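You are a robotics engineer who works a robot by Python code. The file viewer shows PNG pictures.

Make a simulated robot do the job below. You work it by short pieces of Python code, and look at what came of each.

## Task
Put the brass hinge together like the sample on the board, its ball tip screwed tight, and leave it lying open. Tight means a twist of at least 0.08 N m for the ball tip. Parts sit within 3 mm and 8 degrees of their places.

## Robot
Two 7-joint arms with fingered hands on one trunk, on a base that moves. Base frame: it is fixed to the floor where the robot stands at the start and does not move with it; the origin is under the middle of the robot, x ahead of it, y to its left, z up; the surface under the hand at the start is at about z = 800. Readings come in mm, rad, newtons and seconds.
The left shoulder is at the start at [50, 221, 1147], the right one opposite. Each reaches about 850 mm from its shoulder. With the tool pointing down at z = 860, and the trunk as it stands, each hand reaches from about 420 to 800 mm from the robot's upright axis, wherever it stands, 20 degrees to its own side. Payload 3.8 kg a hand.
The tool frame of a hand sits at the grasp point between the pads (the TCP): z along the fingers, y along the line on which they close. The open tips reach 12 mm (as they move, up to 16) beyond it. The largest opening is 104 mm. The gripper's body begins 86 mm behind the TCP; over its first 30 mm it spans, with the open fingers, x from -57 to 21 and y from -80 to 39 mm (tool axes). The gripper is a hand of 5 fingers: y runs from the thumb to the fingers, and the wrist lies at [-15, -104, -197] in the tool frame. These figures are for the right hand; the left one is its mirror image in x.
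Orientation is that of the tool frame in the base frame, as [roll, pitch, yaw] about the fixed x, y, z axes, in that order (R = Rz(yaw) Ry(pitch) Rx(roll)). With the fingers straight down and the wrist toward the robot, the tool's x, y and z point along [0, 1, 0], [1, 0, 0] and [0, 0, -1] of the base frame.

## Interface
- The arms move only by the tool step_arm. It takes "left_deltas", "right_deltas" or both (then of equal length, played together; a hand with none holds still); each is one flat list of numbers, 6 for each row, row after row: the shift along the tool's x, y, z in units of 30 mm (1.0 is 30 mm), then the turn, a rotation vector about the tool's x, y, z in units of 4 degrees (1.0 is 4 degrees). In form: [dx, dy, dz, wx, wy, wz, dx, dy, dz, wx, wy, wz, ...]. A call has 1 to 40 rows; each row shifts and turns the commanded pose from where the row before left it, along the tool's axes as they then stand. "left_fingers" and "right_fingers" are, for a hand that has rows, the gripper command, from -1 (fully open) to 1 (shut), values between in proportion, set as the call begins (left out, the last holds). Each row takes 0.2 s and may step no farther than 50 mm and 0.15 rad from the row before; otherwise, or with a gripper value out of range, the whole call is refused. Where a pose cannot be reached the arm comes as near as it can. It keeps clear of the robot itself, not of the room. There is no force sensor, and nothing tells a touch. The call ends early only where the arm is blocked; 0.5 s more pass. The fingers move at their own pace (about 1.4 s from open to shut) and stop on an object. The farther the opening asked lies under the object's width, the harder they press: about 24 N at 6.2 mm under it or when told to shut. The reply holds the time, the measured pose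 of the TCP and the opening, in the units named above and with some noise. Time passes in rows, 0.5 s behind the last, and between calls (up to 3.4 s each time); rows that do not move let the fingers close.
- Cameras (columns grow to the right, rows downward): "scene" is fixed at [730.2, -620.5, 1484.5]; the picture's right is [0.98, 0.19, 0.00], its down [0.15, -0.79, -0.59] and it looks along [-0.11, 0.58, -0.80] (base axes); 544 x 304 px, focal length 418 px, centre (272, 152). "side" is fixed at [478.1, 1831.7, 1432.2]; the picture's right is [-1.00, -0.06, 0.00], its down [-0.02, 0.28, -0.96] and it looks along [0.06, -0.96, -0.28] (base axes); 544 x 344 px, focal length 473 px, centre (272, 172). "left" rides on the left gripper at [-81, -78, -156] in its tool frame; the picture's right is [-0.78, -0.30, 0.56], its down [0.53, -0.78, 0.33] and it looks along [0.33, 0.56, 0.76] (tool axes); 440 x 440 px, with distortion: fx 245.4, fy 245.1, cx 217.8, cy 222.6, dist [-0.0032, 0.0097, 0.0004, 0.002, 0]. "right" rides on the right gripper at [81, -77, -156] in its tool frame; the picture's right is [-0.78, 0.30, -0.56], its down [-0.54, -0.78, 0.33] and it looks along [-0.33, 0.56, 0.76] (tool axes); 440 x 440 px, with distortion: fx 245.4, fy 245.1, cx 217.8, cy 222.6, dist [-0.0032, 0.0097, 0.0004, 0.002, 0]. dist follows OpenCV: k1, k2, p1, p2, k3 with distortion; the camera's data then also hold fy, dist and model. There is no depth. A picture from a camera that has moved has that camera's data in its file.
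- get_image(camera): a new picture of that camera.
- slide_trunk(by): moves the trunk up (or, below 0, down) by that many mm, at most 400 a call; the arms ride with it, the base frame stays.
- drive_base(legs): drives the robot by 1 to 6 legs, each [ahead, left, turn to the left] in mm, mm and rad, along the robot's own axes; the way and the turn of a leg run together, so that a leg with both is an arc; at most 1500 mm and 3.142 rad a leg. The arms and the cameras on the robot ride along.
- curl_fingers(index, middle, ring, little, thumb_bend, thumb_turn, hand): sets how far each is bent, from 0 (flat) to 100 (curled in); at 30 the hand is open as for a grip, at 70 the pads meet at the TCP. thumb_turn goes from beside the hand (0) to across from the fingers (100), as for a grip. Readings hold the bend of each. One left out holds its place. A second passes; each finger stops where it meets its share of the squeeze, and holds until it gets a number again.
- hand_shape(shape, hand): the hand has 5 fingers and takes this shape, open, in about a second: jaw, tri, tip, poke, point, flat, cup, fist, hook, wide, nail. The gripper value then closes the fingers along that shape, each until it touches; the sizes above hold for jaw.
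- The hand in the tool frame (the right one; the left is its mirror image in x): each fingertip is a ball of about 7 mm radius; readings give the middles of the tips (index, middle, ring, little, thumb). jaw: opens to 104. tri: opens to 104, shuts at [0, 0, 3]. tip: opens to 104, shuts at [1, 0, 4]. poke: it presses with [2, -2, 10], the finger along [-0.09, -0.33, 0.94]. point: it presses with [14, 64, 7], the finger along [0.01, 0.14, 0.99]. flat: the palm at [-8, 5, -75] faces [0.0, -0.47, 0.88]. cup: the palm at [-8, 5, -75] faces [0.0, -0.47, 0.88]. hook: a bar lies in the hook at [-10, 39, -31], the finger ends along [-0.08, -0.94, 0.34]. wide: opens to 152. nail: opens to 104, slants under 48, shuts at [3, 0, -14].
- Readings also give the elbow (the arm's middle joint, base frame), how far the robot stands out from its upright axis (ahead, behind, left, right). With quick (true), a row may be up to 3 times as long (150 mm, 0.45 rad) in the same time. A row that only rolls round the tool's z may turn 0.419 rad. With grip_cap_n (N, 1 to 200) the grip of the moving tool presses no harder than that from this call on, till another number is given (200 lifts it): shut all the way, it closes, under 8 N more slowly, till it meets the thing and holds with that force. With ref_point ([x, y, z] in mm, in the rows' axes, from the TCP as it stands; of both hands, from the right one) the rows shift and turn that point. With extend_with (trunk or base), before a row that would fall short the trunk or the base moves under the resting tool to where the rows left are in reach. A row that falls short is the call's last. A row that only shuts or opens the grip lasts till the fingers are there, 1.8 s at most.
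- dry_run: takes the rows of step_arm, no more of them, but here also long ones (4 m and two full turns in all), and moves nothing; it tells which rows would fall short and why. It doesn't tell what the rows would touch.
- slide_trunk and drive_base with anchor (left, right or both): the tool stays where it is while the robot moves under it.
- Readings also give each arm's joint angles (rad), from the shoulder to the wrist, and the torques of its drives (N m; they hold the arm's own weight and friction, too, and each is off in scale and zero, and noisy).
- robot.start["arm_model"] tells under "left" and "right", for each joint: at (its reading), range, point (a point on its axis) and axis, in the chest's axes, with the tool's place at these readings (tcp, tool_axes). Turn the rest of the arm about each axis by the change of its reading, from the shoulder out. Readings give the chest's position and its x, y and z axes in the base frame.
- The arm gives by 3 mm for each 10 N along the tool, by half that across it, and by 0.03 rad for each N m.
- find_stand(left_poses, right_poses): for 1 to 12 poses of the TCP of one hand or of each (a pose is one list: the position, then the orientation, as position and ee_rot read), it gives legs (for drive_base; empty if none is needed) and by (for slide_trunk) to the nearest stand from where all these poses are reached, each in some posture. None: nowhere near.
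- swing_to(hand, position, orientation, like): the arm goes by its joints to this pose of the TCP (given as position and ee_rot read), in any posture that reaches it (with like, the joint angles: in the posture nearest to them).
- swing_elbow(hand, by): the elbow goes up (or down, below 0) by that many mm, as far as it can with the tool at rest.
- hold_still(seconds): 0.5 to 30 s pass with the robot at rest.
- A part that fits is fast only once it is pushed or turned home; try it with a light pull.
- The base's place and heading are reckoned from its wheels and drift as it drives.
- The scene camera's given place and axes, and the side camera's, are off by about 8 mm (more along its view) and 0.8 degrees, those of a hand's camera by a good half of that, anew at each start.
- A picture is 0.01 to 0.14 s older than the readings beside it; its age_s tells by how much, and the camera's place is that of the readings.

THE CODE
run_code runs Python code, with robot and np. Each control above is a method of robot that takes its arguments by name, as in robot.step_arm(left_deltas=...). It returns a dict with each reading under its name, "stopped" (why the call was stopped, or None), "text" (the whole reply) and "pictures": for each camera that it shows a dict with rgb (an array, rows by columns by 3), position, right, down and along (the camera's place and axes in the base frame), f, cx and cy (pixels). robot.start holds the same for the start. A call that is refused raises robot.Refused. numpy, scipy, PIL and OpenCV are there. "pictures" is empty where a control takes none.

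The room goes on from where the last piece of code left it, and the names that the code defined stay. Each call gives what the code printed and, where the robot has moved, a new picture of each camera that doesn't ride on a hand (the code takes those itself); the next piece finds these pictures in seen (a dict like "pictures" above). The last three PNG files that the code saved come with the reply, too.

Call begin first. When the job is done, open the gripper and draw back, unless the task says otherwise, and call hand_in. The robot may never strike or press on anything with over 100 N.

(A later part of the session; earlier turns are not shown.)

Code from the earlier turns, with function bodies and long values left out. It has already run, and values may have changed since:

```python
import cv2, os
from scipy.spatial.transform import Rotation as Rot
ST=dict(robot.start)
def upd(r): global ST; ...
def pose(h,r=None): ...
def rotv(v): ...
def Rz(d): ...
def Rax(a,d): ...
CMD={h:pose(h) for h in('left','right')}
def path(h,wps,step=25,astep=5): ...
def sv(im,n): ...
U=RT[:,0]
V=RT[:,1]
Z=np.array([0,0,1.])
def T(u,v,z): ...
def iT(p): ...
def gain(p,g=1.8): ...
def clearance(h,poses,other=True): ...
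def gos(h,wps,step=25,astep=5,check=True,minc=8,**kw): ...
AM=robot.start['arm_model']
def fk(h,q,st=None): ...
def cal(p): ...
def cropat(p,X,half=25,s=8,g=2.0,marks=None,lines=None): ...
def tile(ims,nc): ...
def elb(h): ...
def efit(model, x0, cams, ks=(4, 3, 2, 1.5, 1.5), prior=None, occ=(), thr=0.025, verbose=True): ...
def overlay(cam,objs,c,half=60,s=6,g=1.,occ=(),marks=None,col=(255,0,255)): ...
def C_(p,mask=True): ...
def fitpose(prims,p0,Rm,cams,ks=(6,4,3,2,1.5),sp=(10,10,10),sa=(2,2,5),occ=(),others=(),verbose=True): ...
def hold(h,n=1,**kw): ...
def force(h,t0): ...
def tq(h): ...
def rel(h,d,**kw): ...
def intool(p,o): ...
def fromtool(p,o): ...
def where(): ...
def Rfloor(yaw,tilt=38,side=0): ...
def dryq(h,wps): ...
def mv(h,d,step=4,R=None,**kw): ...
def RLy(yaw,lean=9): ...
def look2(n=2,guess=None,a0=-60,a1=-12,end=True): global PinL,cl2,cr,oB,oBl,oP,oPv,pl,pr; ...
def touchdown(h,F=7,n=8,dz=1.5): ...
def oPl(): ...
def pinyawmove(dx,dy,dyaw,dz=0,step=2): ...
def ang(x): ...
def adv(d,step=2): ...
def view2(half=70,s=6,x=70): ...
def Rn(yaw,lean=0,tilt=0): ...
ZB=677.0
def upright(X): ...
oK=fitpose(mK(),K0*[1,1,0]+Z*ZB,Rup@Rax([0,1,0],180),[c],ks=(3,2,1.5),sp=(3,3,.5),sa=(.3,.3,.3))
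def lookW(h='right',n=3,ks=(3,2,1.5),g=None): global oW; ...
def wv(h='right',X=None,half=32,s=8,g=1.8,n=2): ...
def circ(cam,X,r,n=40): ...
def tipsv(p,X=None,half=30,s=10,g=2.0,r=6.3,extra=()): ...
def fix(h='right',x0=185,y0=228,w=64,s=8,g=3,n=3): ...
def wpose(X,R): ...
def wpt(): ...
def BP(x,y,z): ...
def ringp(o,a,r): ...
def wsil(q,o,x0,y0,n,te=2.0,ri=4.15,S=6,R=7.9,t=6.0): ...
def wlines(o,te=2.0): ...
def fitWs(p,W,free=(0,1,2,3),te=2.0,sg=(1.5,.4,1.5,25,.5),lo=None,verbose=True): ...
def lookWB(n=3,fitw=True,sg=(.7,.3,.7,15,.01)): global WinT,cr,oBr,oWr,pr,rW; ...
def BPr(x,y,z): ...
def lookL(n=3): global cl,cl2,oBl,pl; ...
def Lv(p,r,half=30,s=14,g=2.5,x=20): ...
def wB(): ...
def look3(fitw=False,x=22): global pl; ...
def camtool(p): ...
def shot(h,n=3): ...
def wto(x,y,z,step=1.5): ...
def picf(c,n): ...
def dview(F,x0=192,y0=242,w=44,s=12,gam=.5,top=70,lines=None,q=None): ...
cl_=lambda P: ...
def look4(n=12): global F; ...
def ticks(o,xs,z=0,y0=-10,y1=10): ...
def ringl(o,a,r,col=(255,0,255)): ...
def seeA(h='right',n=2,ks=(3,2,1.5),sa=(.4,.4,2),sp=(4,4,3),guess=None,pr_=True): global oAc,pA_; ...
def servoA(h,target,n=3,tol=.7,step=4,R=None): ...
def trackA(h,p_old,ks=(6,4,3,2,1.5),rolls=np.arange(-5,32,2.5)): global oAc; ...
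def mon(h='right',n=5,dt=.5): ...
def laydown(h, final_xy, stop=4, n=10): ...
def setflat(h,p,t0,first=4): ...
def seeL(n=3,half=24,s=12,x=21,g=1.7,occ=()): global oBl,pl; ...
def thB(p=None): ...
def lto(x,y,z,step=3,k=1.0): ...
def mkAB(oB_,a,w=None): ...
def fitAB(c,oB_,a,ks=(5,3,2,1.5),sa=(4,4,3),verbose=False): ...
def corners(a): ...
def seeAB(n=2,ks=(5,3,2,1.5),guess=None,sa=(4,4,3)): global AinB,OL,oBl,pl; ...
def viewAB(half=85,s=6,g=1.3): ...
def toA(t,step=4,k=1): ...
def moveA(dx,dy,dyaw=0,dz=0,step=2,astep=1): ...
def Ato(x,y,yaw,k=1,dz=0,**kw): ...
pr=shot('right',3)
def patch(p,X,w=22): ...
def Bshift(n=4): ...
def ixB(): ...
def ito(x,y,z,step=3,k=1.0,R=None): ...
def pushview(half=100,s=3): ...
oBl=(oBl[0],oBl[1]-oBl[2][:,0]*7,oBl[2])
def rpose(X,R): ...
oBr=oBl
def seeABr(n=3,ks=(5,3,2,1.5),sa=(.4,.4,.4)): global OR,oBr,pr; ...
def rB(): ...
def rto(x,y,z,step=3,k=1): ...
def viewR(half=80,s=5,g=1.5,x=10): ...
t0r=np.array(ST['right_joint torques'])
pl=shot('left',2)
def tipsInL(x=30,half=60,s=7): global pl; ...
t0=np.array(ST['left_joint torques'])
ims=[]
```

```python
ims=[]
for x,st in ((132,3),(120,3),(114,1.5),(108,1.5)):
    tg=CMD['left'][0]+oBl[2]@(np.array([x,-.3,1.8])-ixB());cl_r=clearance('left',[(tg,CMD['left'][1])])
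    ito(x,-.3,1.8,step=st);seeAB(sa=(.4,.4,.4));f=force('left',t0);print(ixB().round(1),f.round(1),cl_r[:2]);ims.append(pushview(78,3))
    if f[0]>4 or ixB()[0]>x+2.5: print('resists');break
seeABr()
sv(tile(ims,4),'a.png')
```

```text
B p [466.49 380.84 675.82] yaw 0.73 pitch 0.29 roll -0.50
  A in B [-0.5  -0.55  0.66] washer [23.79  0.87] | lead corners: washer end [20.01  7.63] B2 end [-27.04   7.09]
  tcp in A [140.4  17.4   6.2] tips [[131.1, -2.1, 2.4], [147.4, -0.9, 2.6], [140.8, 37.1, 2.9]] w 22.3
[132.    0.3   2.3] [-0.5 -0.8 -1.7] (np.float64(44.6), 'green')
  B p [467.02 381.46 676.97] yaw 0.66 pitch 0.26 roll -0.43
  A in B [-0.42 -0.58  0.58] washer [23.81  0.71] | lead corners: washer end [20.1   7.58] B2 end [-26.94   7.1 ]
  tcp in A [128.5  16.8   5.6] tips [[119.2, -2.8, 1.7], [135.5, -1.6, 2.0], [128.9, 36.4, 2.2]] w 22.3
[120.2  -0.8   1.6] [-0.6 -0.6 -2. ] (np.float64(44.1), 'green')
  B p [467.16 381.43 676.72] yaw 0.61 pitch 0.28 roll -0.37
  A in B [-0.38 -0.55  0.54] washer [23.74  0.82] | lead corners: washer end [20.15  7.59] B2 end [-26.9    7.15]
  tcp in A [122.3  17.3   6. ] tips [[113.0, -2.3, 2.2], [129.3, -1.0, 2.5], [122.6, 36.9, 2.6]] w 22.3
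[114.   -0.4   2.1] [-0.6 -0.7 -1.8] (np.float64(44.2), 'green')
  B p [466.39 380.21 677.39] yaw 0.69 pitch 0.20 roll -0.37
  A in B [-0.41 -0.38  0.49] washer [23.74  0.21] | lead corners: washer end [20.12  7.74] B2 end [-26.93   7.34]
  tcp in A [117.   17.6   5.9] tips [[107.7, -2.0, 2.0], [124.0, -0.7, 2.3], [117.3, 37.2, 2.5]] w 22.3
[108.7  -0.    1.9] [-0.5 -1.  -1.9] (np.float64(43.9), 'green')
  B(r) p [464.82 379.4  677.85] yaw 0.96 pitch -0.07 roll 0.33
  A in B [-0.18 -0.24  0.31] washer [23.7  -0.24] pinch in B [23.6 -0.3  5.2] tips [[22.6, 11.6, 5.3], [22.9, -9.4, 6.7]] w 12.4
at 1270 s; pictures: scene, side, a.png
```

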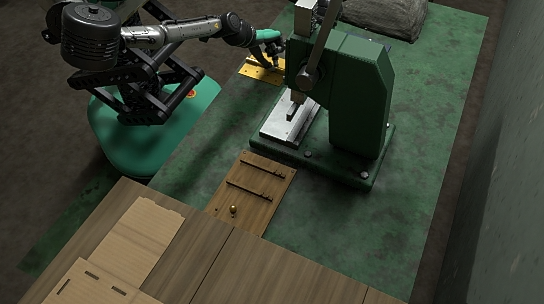

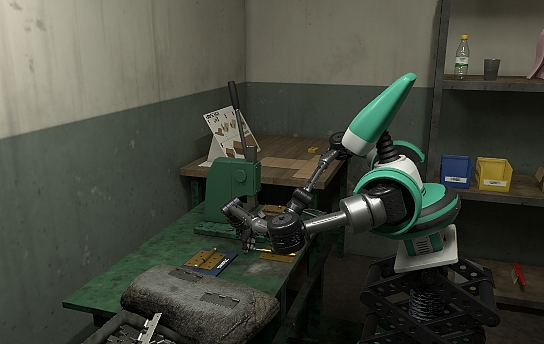

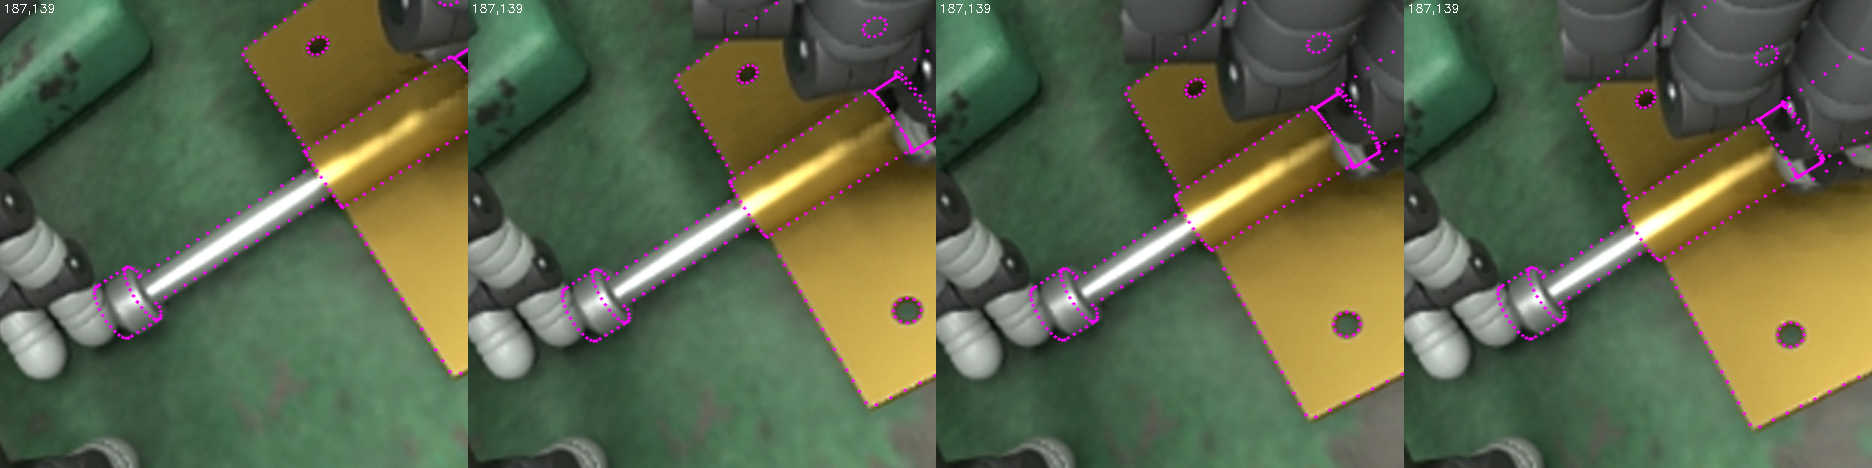

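```python
hold('right',2,fingers=0.45,grip_cap_n=200,quiet=True);hold('right',1,quiet=True)
p_,R_=CMD['right'];gos('right',[(p_-R_[:,2]*30+Z*8,R_)],step=6,check=False,quiet=True)
way=[(T(455,290,735),Rn(70,15)),(T(460,225,740),Rfloor(45,0))]
gos('right',way,step=15,astep=4,quiet=True);elb('right')
ims=[]
for x,st in ((96,3),(86,2),(81.5,1.5)):
    ito(x,-.3,1.8,step=st);seeAB(sa=(.4,.4,.4));f=force('left',t0);print(ixB().round(1),f.round(1));ims.append(pushview(100,3))
    if f[0]>4 or ixB()[0]>x+2.5: print('resists');break
seeABr()
sv(tile(ims,3),'a.png');sv(tile([cropat(pl,oBl[1]+oBl[2][:,0]*66,25,14,1.4),cropat(pr,BPr(-64,0,0),25,14,1.4)],2),'b.png')
```

```text
right shoulder [ 83. 148. 978.] elbow [ 200. -117. 1026.] wrist [400. 131. 940.] arm clearance (144.4, 'phead')
  B p [466.18 380.71 677.48] yaw 0.70 pitch 0.04 roll -0.17
  A in B [-0.39 -0.54  0.57] washer [23.36  0.18] | lead corners: washer end [20.13  7.62] B2 end [-26.92   7.15]
  tcp in A [104.   17.3   5.7] tips [[94.5, -0.3, 1.0], [110.9, -1.1, 2.2], [104.4, 36.9, 2.3]] w 22.3
[95.6 -0.5  1.8] [-1.2 -0.6 -1.8]
  B p [466.7  380.39 677.72] yaw 0.63 pitch 0.03 roll -0.15
  A in B [-0.45 -0.6   0.55] washer [23.64  0.19] | lead corners: washer end [20.07  7.55] B2 end [-26.98   7.09]
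  tcp in A [94.8 18.5  6.1] tips [[85.1, -0.7, 2.1], [101.8, 0.2, 2.7], [95.1, 38.2, 2.7]] w 22.3
[86.4  0.6  2.2] [-0.9 -0.7 -2.3]
  B p [466.48 381.15 676.33] yaw 0.73 pitch 0.02 roll -0.11
  A in B [-0.48 -0.61  0.5 ] washer [23.74  0.12] | lead corners: washer end [20.05  7.52] B2 end [-27.     7.11]
  tcp in A [89.7 17.   5.5] tips [[80.4, -1.9, 1.8], [96.7, -1.4, 2.0], [90.1, 36.6, 2.0]] w 22.3
[81.3 -1.1  1.6] [-1.1 -0.8 -2.6]
  B(r) p [465.2  379.9  676.65] yaw 0.91 pitch 0.06 roll 0.48
  A in B [-0.33 -0.58  0.58] washer [23.62  0.01] pinch in B [  -9.3 -161.    64.3] tips [[6.0, -145.6, 63.8], [-25.1, -176.9, 65.1]] w 29.6
at 1284 s; pictures: scene, side, a.png, b.png
```

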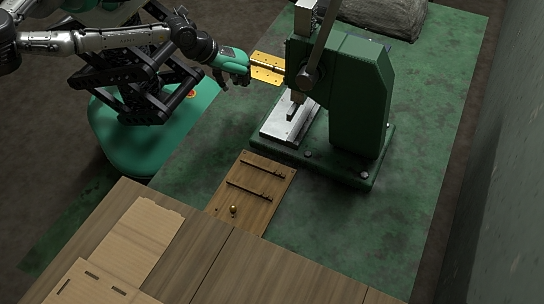

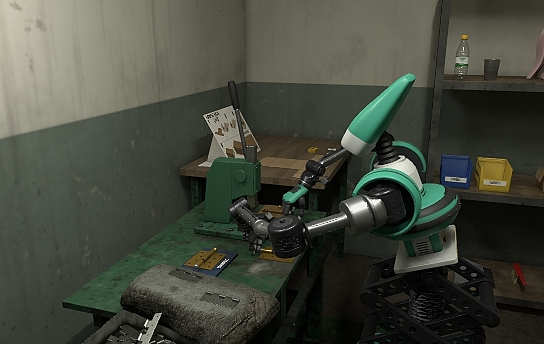

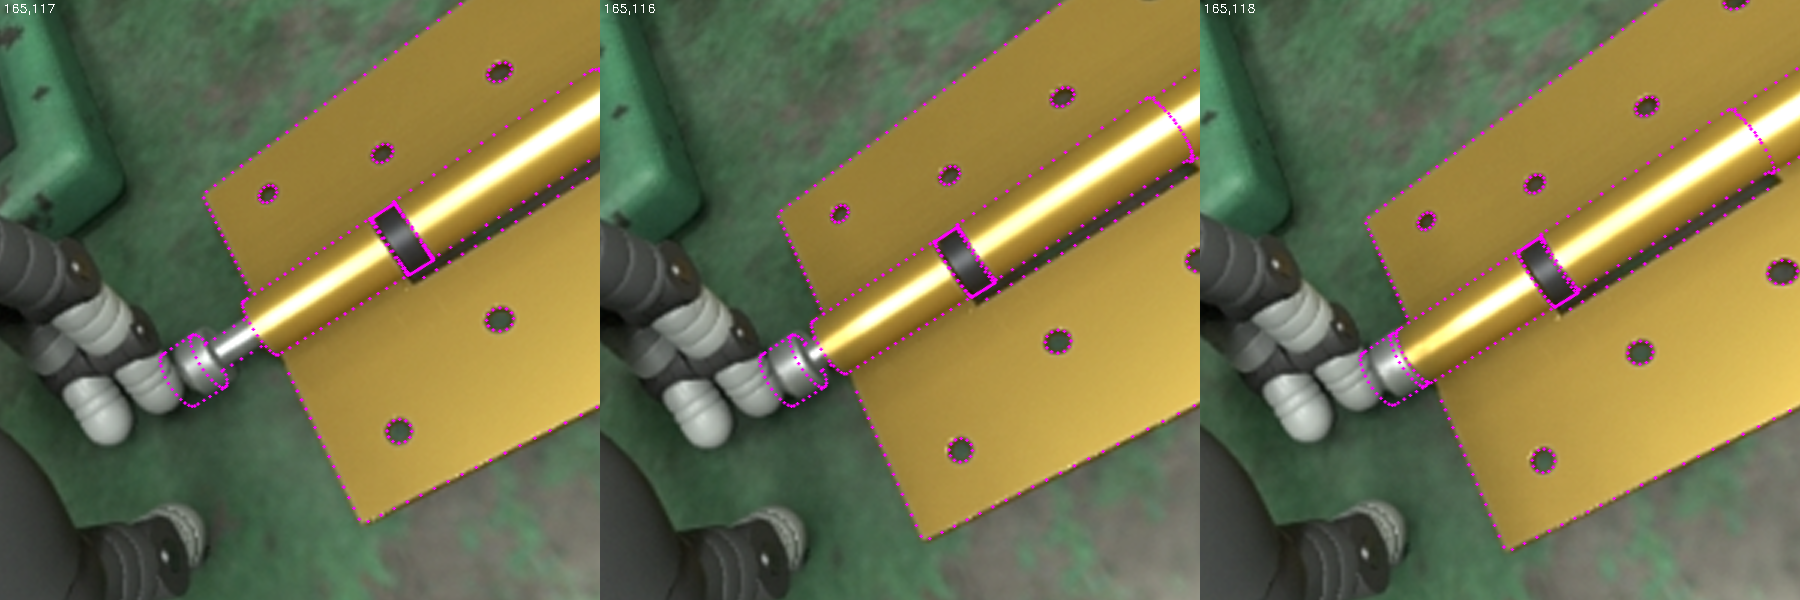

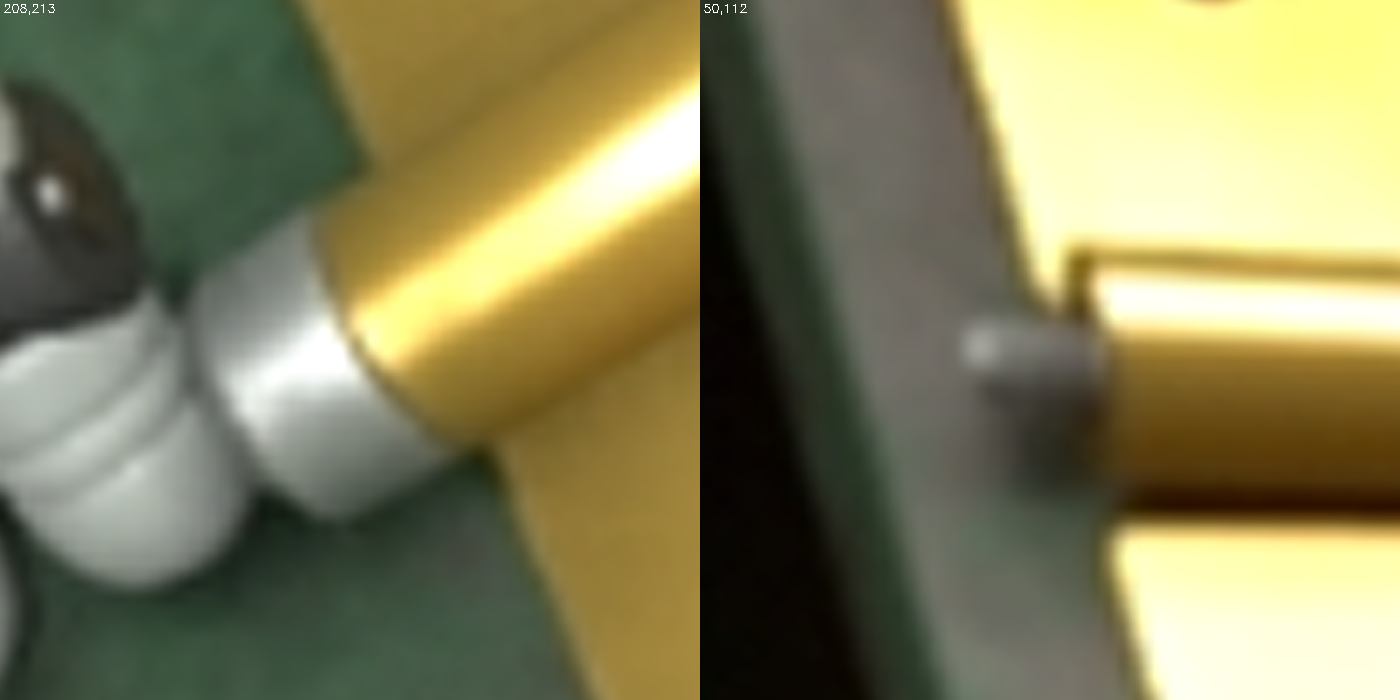

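```python
print(np.array(robot.start['arm_model']['right']['range']).round(2),np.array(robot.start['arm_model']['left']['range']).round(2))
print({k:v for k,v in ST.items() if 'chest' in k or 'stand' in k or 'robot' in k or 'trunk' in k})
where()
```

```text
[[-1.15  2.97]
 [-0.4   2.57]
 [-2.57  2.57]
 [ 0.03  2.51]
 [-2.86  2.86]
 [-2.01  2.01]
 [-3.    3.  ]] [[-1.15  2.97]
 [-0.4   2.57]
 [-2.57  2.57]
 [ 0.03  2.51]
 [-2.86  2.86]
 [-2.01  2.01]
 [-3.    3.  ]]
{'trunk travel left (down, up)': [-85.0, 371.0], 'robot x, y, heading': [69.3, 367.6, -0.263], 'stands out': [650.0, 355.0, 430.0, 560.0], 'chest position': [139.6, 346.0, 993.5], 'chest axes': [[0.9024, -0.2433, -0.3555], [0.2604, 0.9655, 0.0], [0.3433, -0.0926, 0.9347]]}
base [-28. 373.] heading rel -0.06879001194065104 L [556. 399. 682.] R [461. 220. 744.]
at 1284 s; pictures: none, as the robot has not moved
```

```python
def stand(du,dv,dth,dz=0):
    b=ST['robot x, y, heading'];b=np.array([b[0],b[1],0]);Rr=Rz(dth or 1e-9)
    return {'chest position':b+T(du,dv,dz)+Rr@(np.array(ST['chest position'])-b),'chest axes':np.array(ST['chest axes'])@Rr.T}
def ik2(h,p,R,q0,st,it=12):
    rg=np.array(AM[h]['range']);q=np.array(q0,float);mid=rg.mean(1);hw=(rg[:,1]-rg[:,0])/2
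    for k in range(it):
        a,A,pts,ax=fk(h,q,st);e=np.r_[(p-a)/300,Rot.from_matrix(R@A.T).as_rotvec()]
        J=np.vstack([np.cross(ax,(a-pts)/300).T,ax.T]);Ji=J.T@np.linalg.inv(J@J.T+1e-4*np.eye(6))
        g=-.05*((q-mid)/hw)**5/hw*3
        dq=Ji@e+(np.eye(7)-Ji@J)@g;dq*=min(1,.4/(np.abs(dq).max()+1e-9));q=np.clip(q+dq,rg[:,0]+.03,rg[:,1]-.03)
    a,A,pts,ax=fk(h,q,st);return q,np.linalg.norm(a-p),np.degrees(np.linalg.norm(Rot.from_matrix(R@A.T).as_rotvec())),pts
R00=np.array([V,Z,U]).T
def Rroll(r,ax=None): return Rax(U,r or 1e-9)@R00
PK=T(372,380,677.7)
def rollrange(st,seed,r0=-110):
    q,e,a,pts=ik2('right',PK,Rroll(r0),seed,st,40)
    if e>2 or a>1: return None
    out=[];info=[]
    for sg in(-1,1):
        qq=q.copy();r=r0
        while abs(r-r0)<330:
            q2,e,a,pts=ik2('right',PK,Rroll(r+sg*15),qq,st,6)
            if e>2 or a>1 or np.abs(q2-qq).max()>.9: break
            qq=q2;r+=sg*15;info.append(iT(pts[3]))
        out.append(r)
    return out,q,np.array(info)
import time as _t;t_=_t.time()
PH=T(514,381,679)
for du,dv,dth in [(-60,100,0),(-60,200,0),(-120,0,0),(-120,100,0),(-120,200,0),(-180,0,0),(-180,100,0),(-120,100,-20),(-120,200,-20),(-120,200,-35),(-60,250,-35),(-180,200,-30)]:
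    st=stand(du,dv,dth);res=[]
    for seed in ([-.5,1.5,.5,1.8,0,0,0],[0,.6,0,1.8,-1,0,0],[.3,.5,0,1.6,1,0,0]):
        r=rollrange(st,seed)
        if r: res.append((r[0],r[2].mean(0).round().tolist()))
    L=[round(ik2('left',PH,RLy(-90,ln),ST['left_joint angles'],st,30)[1]) for ln in (0,20,35)]
    print((du,dv,dth),res,'left err',L)
print(_t.time()-t_)
```

```text
(-60, 100, 0) [([-230, 190], [-57.0, 212.0, 733.0]), ([-230, 190], [-55.0, 217.0, 735.0]), ([-245, 190], [-56.0, 187.0, 720.0])] left err [0, 0, 0]
(-60, 200, 0) [([-140, 160], [-117.0, 296.0, 751.0]), ([-140, 160], [-118.0, 323.0, 751.0]), ([-140, 160], [-97.0, 241.0, 753.0])] left err [0, 0, 0]
(-120, 0, 0) [([-215, 205], [-32.0, 173.0, 715.0]), ([-215, 205], [-33.0, 173.0, 715.0]), ([-245, 205], [-33.0, 162.0, 700.0])] left err [0, 0, 0]
(-120, 100, 0) [([-230, 190], [-59.0, 216.0, 728.0]), ([-215, 190], [-65.0, 225.0, 730.0]), ([-260, 190], [-53.0, 191.0, 714.0])] left err [0, 0, 0]
(-120, 200, 0) [([-275, 160], [-68.0, 252.0, 754.0]), ([-260, 160], [-74.0, 275.0, 753.0]), ([-260, 175], [-74.0, 225.0, 745.0])] left err [67, 0, 0]
(-180, 0, 0) [([-230, 205], [-33.0, 177.0, 727.0]), ([-230, 205], [-33.0, 177.0, 727.0]), ([-245, 205], [-36.0, 166.0, 711.0])] left err [25, 0, 0]
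(-180, 100, 0) [([-230, 175], [-61.0, 220.0, 735.0]), ([-230, 175], [-61.0, 225.0, 738.0]), ([-245, 175], [-59.0, 195.0, 720.0])] left err [56, 0, 0]
(-120, 100, -20) [([-245, 190], [-54.0, 213.0, 740.0]), ([-245, 190], [-54.0, 217.0, 743.0]), ([-245, 190], [-57.0, 202.0, 728.0])] left err [0, 0, 0]
(-120, 200, -20) [([-260, 175], [-66.0, 262.0, 766.0]), ([-260, 175], [-63.0, 277.0, 773.0]), ([-260, 175], [-68.0, 242.0, 755.0])] left err [0, 0, 0]
(-120, 200, -35) [([-305, 175], [-60.0, 270.0, 790.0]), ([-305, 175], [-59.0, 287.0, 797.0]), ([-305, 175], [-60.0, 270.0, 790.0])] left err [0, 0, 0]
(-60, 250, -35) [([-260, 160], [-66.0, 301.0, 794.0]), ([-155, 160], [-142.0, 383.0, 711.0]), ([-260, 160], [-68.0, 290.0, 789.0])] left err [0, 0, 0]
(-180, 200, -30) [([-305, 160], [-66.0, 270.0, 800.0]), ([-305, 160], [-65.0, 286.0, 806.0]), ([-305, 160], [-66.0, 269.0, 799.0])] left err [0, 0, 0]
7.87139368057251
at 1284 s; pictures: none, as the robot has not moved
```

```python
ito(90,0,3,step=3);rel('left',[5,0,45],step=8,quiet=True);elb('left')
upd(robot.hand_shape(shape='tri',hand='right'))
print(oK[0],iT(oK[1]),iT(oK[2][:,0]))
Kc=oK[1]+oK[2][:,0]*10.85+T(2,-1,0)
for yw in (0,15,30,45):
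    w2=[(T(500,60,760),Rfloor(yw,0)),(Kc+Z*55,Rfloor(yw,0)),(Kc+Z*2,Rfloor(yw,0))]
    print(yw,dryq('right',w2),clearance('right',path('right',w2)))
```

```text
left shoulder [ 82. 591. 981.] elbow [338. 723. 923.] wrist [583. 504. 925.] arm clearance (78.0, 'bag')
[('sph', -10.8, 7.8), ('cyl', -2.8, 0, 6.8, 's01', 2)] [604.118 -55.646 677.022] [ 0.  0. -1.]
0 ok (np.float64(17.3), 'wood', 'sphere', 3, 'row', 18)
15 ok (np.float64(1.3), 'wood', 'sphere', 3, 'row', 16)
30 ok (np.float64(-12.3), 'wood', 'sphere', 3, 'row', 16)
45 ok (np.float64(-22.6), 'wood', 'sphere', 3, 'row', 16)
at 1287 s; pictures: scene, side
```

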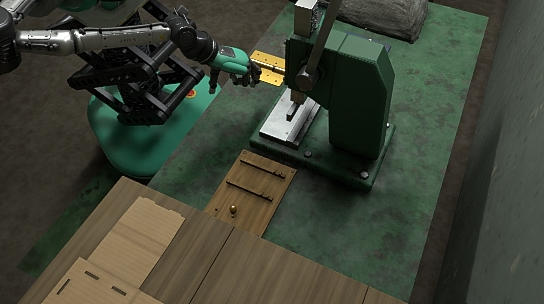

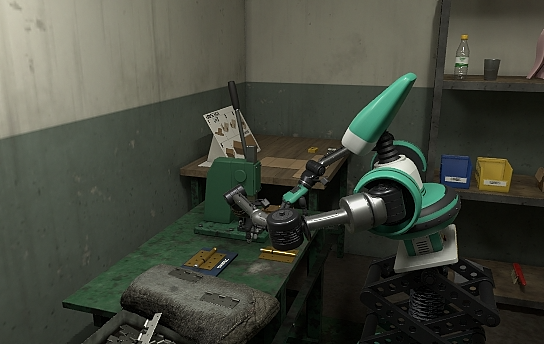

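```python
Kc=oK[1]-oK[2][:,0]*10.85+T(2,-1,0);RK=Rfloor(-12,0)
w2=[(T(500,60,760),Rfloor(10,0)),(Kc+Z*45,RK)]
print(dryq('right',w2+[(Kc+Z*2,RK)]),clearance('right',path('right',w2+[(Kc+Z*2,RK)])))
gos('right',w2,step=18,astep=4,fingers=0.42,quiet=True);elb('right');print(ST['right_width'],ST['right_fingertips'])
pr=shot('right',4)
sv(tile([cv2.resize(gain(pr,1.5)['rgb'],None,fx=2,fy=2),cropat(pr,Kc,36,12,1.8)],2),'a.png')
```

```text
ok (np.float64(18.1), 'wood', 'sphere', 5, 'row', 14)
right shoulder [ 80. 150. 980.] elbow [ 191. -119. 1017.] wrist [502. -56. 930.] arm clearance (95.9, 'wood')
30.3 [[8.4, 22.2, 4.6], [-9.1, 22.3, 4.1], [-24.7, -7.4, -55.6], [-36.1, -7.9, -62.5], [1.1, -23.1, 3.8]]
at 1292 s; pictures: scene, side, a.png
```

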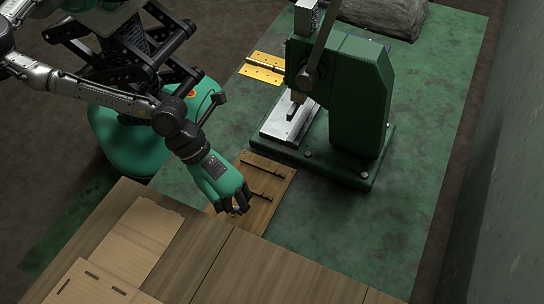

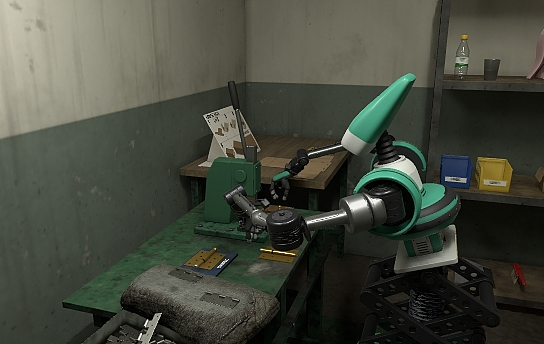

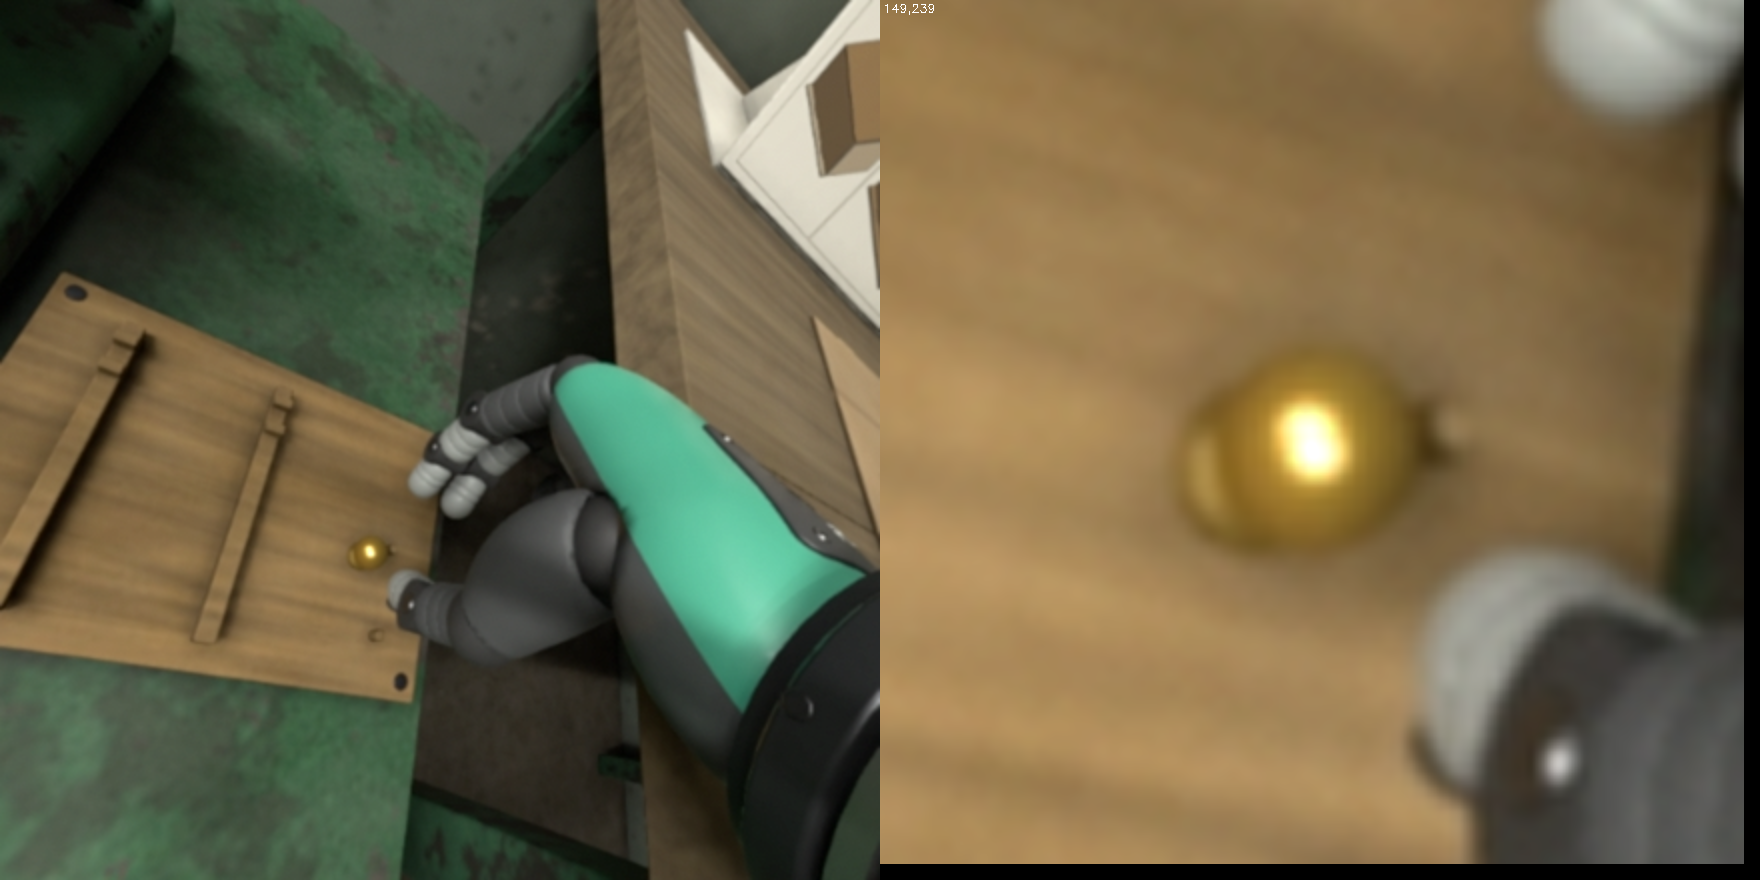

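```python
mK2=[('sph',-10.85,7.85),('cyl',-2.8,0,7.0,'s01',2)]
def seeK(n=3,ks=(4,3,2,1.5)):
    global oK,pr
    pr=shot('right',n);b=oK[1].copy();b[2]=ZB+.3
    oK=fitpose(mK2,b,oK[2],[C_(pr,False)],ks=ks,sp=(3,3,.2),sa=(.2,.2,.2),verbose=False)
    c=oK[1]-oK[2][:,0]*10.85;k=(c-pr['tp'])@pr['tR'];print('  ball',iT(c).round(1),'in tool',k.round(1),'w',ST['right_width']);return k
def Kto(t,step=4,k=1):
    c=oK[1]-oK[2][:,0]*10.85;mv('right',(c-(pr['tp']+pr['tR']@np.array(t,float)))*k,step=step)
oK=(mK2,oK[1]+T(2,-1,0),oK[2])
seeK(ks=(6,4,3,2,1.5));ims=[overlay(C_(pr,False),[oK],oK[1],30,8,1.6)]
Kto([0,1.2,18],step=6);seeK();ims.append(overlay(C_(pr,False),[oK],oK[1],30,8,1.6));t0r=tq('right')
Kto([0,1.2,7],step=3);seeK();ims.append(overlay(C_(pr,False),[oK],oK[1],30,8,1.6))
sv(tile(ims,3),'a.png')
```

```text
ball [605.5 -56.2 688.2] in tool [ 2.1 -0.9 45.1] w 30.3
  ball [604.9 -56.5 688.2] in tool [ 0.8 -0.3 17.3] w 30.3
  ball [605.4 -56.2 688.1] in tool [0.5 2.1 7.5] w 30.3
at 1296 s; pictures: scene, side, a.png
```

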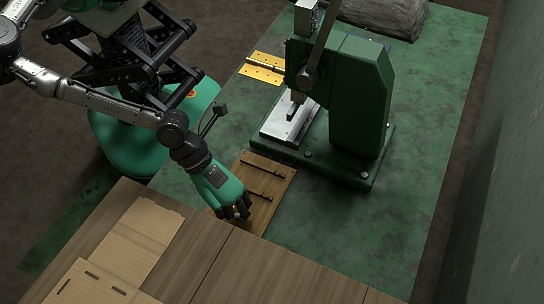

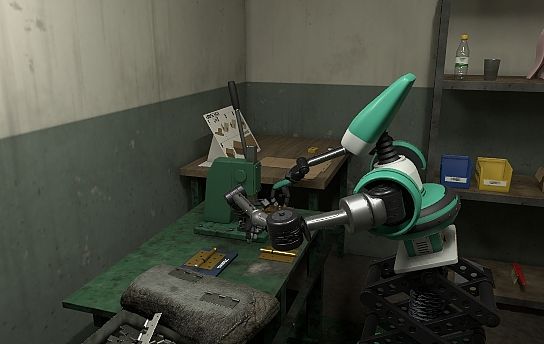

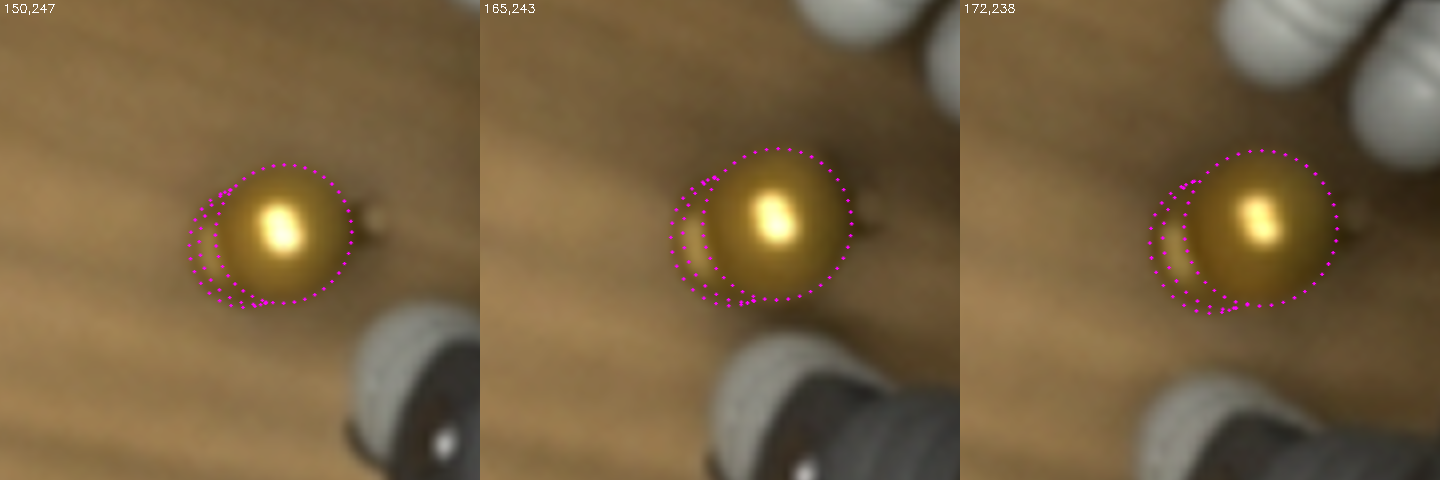

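```python
Kto([0,1.0,2.8],step=2);k=seeK();print(force('right',t0r).round(1));ims=[overlay(C_(pr,False),[oK],oK[1],30,8,1.8)]
if abs(k[0])>1.2 or abs(k[1]-1)>1.5 or abs(k[2]-2.6)>1.2:
    Kto([0,1.0,2.8],step=2,k=.8);k=seeK();print(force('right',t0r).round(1))
hold('right',1,fingers=1,grip_cap_n=4,quiet=True);hold('right',3,quiet=True);k=seeK();print(ST['right_fingertips']);ims.append(overlay(C_(pr,False),[oK],oK[1],30,8,1.8))
hold('right',3,fingers=1,grip_cap_n=10,quiet=True);k=seeK();print(ST['right_fingertips'],force('right',t0r).round(1));ims.append(overlay(C_(pr,False),[oK],oK[1],30,8,1.8))
sv(tile(ims,3),'a.png')
```

```text
ball [605.  -57.7 688.2] in tool [-1.3  1.3  4.2] w 30.3
[-0.  -0.   0.2]
  ball [605.6 -56.6 688.1] in tool [0.4 0.8 2. ] w 30.3
[-0.2  0.1  0.3]
  ball [607.8 -55.5 688.2] in tool [1.6 2.5 2.5] w 5.1
[[7.8, 2.7, 3.4], [-8.2, 15.9, 3.5], [-25.6, -5.5, -62.4], [-37.7, -7.6, -68.0], [0.3, -8.9, 2.8]]
  ball [606.1 -56.3 688.2] in tool [0.4 1.2 2.5] w 5.0
[[8.4, -0.4, 3.1], [-7.9, 15.2, 4.4], [-25.3, -3.8, -65.0], [-37.0, -5.1, -69.9], [0.5, -7.8, 1.8]] [1.4 1.2 1.6]
at 1303 s; pictures: scene, side, a.png
```

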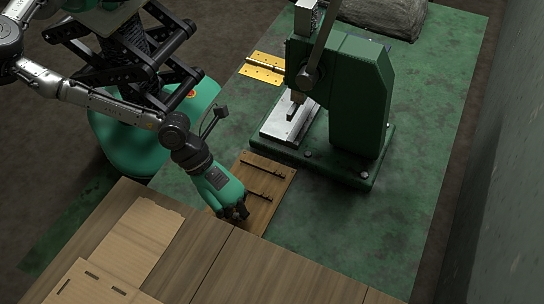

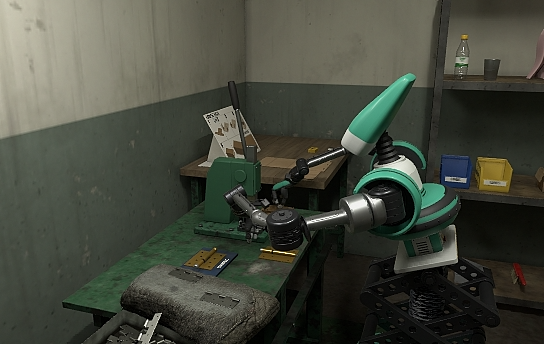

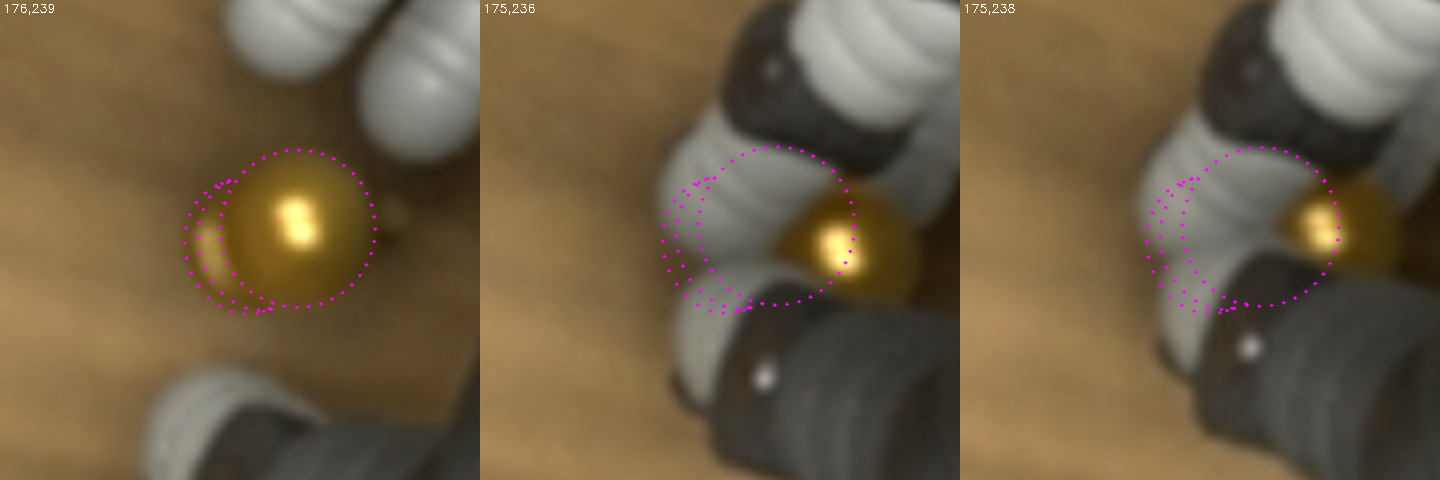

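```python
pl=shot('left',4);Kc=oK[1]-oK[2][:,0]*10.85
ims=[cropat(pl,Kc,20,12,2.5)]
hold('right',2,fingers=1,grip_cap_n=3,quiet=True)
hold('right',2,fingers=0.45,quiet=True);hold('right',2,quiet=True);print(ST['right_fingertips'])
oK=(mK2,oK[1]+pose('right')[1]@np.array([-5,2,0]),oK[2]);k=seeK(ks=(6,4,3,2,1.5))
ims+=[overlay(C_(pr,False),[oK],oK[1],30,8,1.8),cropat(pr,oK[1],30,8,2.2)]
sv(tile(ims,3),'a.png')
```

```text
[[8.0, 21.6, 4.5], [-7.5, 22.3, 3.9], [-24.3, -7.2, -54.1], [-36.9, -7.8, -62.4], [-0.5, -22.4, 2.2]]
  ball [607.5 -59.5 688.1] in tool [-2.   3.3  2. ] w 29.6
at 1307 s; pictures: scene, side, a.png
```

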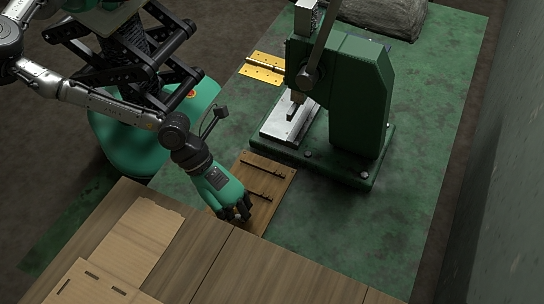

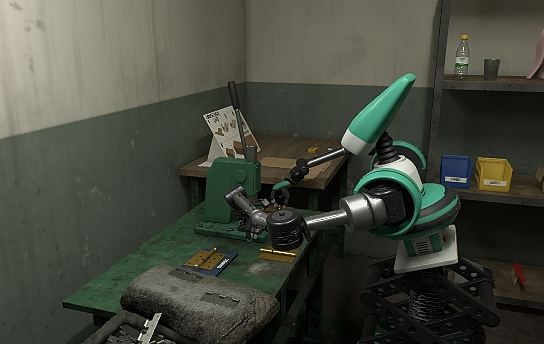

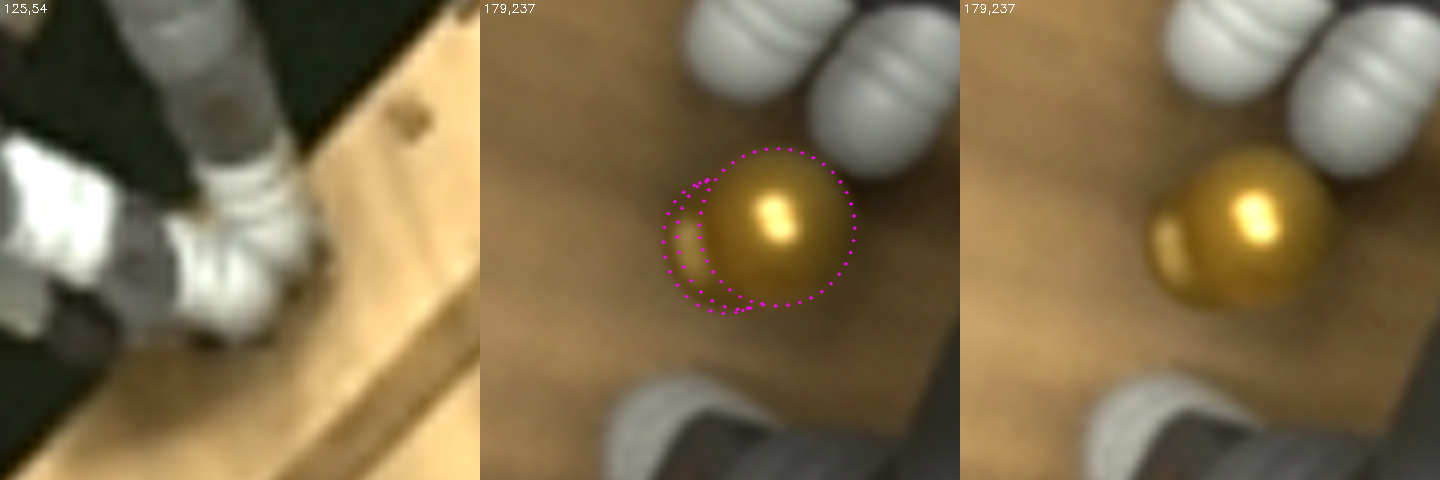

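```python
Kto([-.3,1.3,2.5],step=2);k=seeK()
if abs(k[0]+.3)>.8 or abs(k[1]-1.3)>1.2 or abs(k[2]-2.5)>1.2: Kto([-.3,1.3,2.5],step=2,k=.8);k=seeK()
ims=[]
for g,cap in ((0.69,200),(0.785,6)):
    hold('right',2,fingers=g,grip_cap_n=cap,quiet=True);hold('right',2,quiet=True);k=seeK();print(np.array(ST['right_fingertips'])[[0,1,4]].tolist());ims.append(overlay(C_(pr,False),[oK],oK[1],30,8,1.8))
sv(tile(ims,3),'a.png')
```

```text
ball [606.7 -59.5 688.1] in tool [-0.   1.2  2.1] w 29.6
  ball [606.5 -59.6 688.2] in tool [-0.1  1.   2.3] w 15.6
[[9.2, 14.4, 3.8], [-8.4, 15.5, 4.1], [0.0, -16.2, 2.4]]
  ball [609.4 -61.3 688.2] in tool [-1.2  3.8  2.2] w 12.6
[[7.9, 13.9, 2.9], [-9.2, 14.3, 3.9], [0.0, -9.4, 2.2]]
at 1313 s; pictures: scene, side, a.png
```

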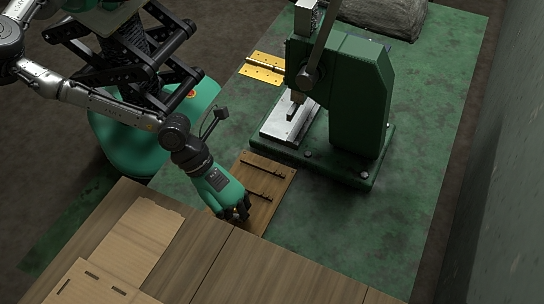

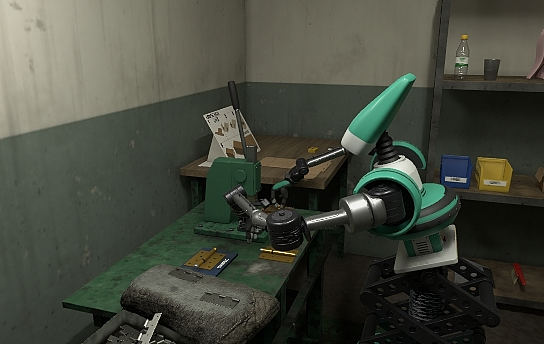

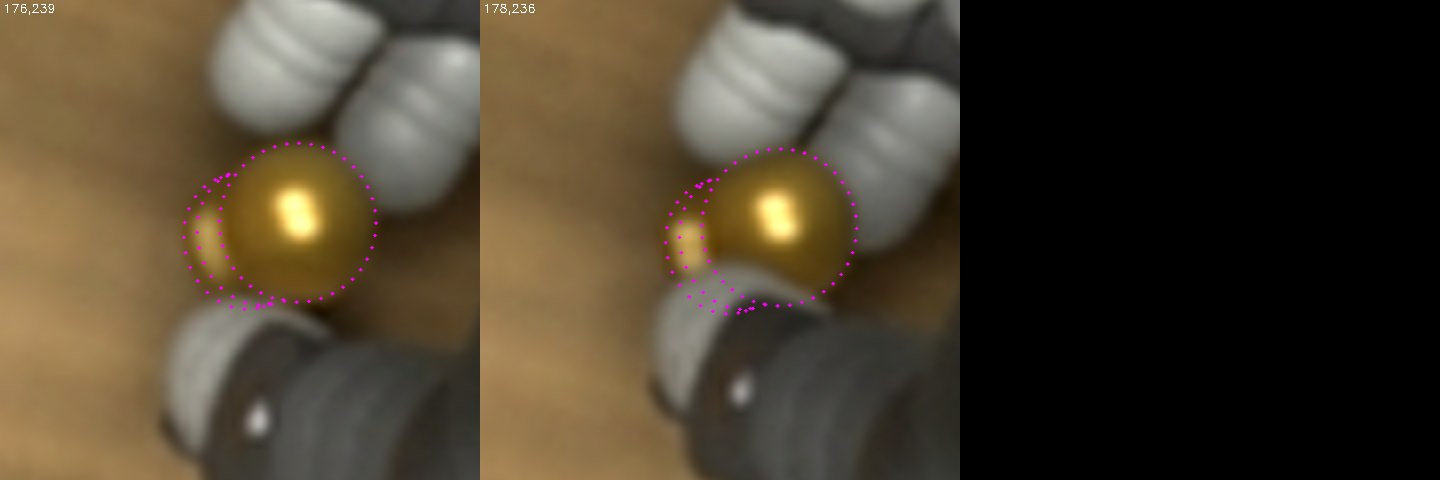

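```python
def seeKin(n=3,sa=(8,8,.2),ks=(3,2,1.5)):
    # ball in the right hand, free to tilt
    global oK,pr,KinT
    pr=shot('right',n);g=fromtool(pr,KinT)
    c=g[1]-g[2][:,0]*10.85;Rt_=pr['tR'];sg=np.array([1.,.6,1.,sa[0],sa[1]])
    def f(y,_):
        R=rotv(Rt_@np.radians([y[3],y[4],0]))@g[2];return [(mK2,c+Rt_@y[:3]+R[:,0]*10.85,R)]
    cam=C_(pr,False);T_=pr['tp']+pr['tips']@Rt_.T
    occ=[([('sph',0,7.5)],T_[i],np.eye(3)) for i in(0,1,4)]
    y=efit(f,np.zeros(5),[cam],ks=ks,prior=lambda y:y/sg,occ=occ,verbose=False);oK=f(y,0)[0];KinT=intool(pr,oK)
    print('  ball in tool',(KinT[1]-KinT[2][:,0]*10.85).round(1),'axis',KinT[2][:,0].round(3),'w',ST['right_width'],np.array(ST['right_fingertips'])[[0,1,4]].tolist())
KinT=intool(pr,oK)
hold('right',2,fingers=0.86,grip_cap_n=12,quiet=True);hold('right',2,quiet=True);seeKin();ims=[overlay(C_(pr,False),[oK],oK[1],30,8,1.8)]
mv('right',Z*10,step=2);seeKin();ims+=[overlay(C_(pr,False),[oK],oK[1],30,8,1.8),cropat(pr,oK[1],30,8,2.2)]
sv(tile(ims,3),'a.png')
```

```text
ball in tool [-1.4  4.1  1.7] axis [0.046 0.045 0.998] w 11.6 [[8.5, 13.5, 3.9], [-8.9, 14.0, 2.4], [1.5, -7.5, 2.0]]
  ball in tool [-1.4  3.9  1.9] axis [0.017 0.035 0.999] w 11.4 [[8.1, 12.1, 2.2], [-9.1, 12.0, 3.5], [0.9, -8.9, 2.1]]
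at 1317 s; pictures: scene, side, a.png
```

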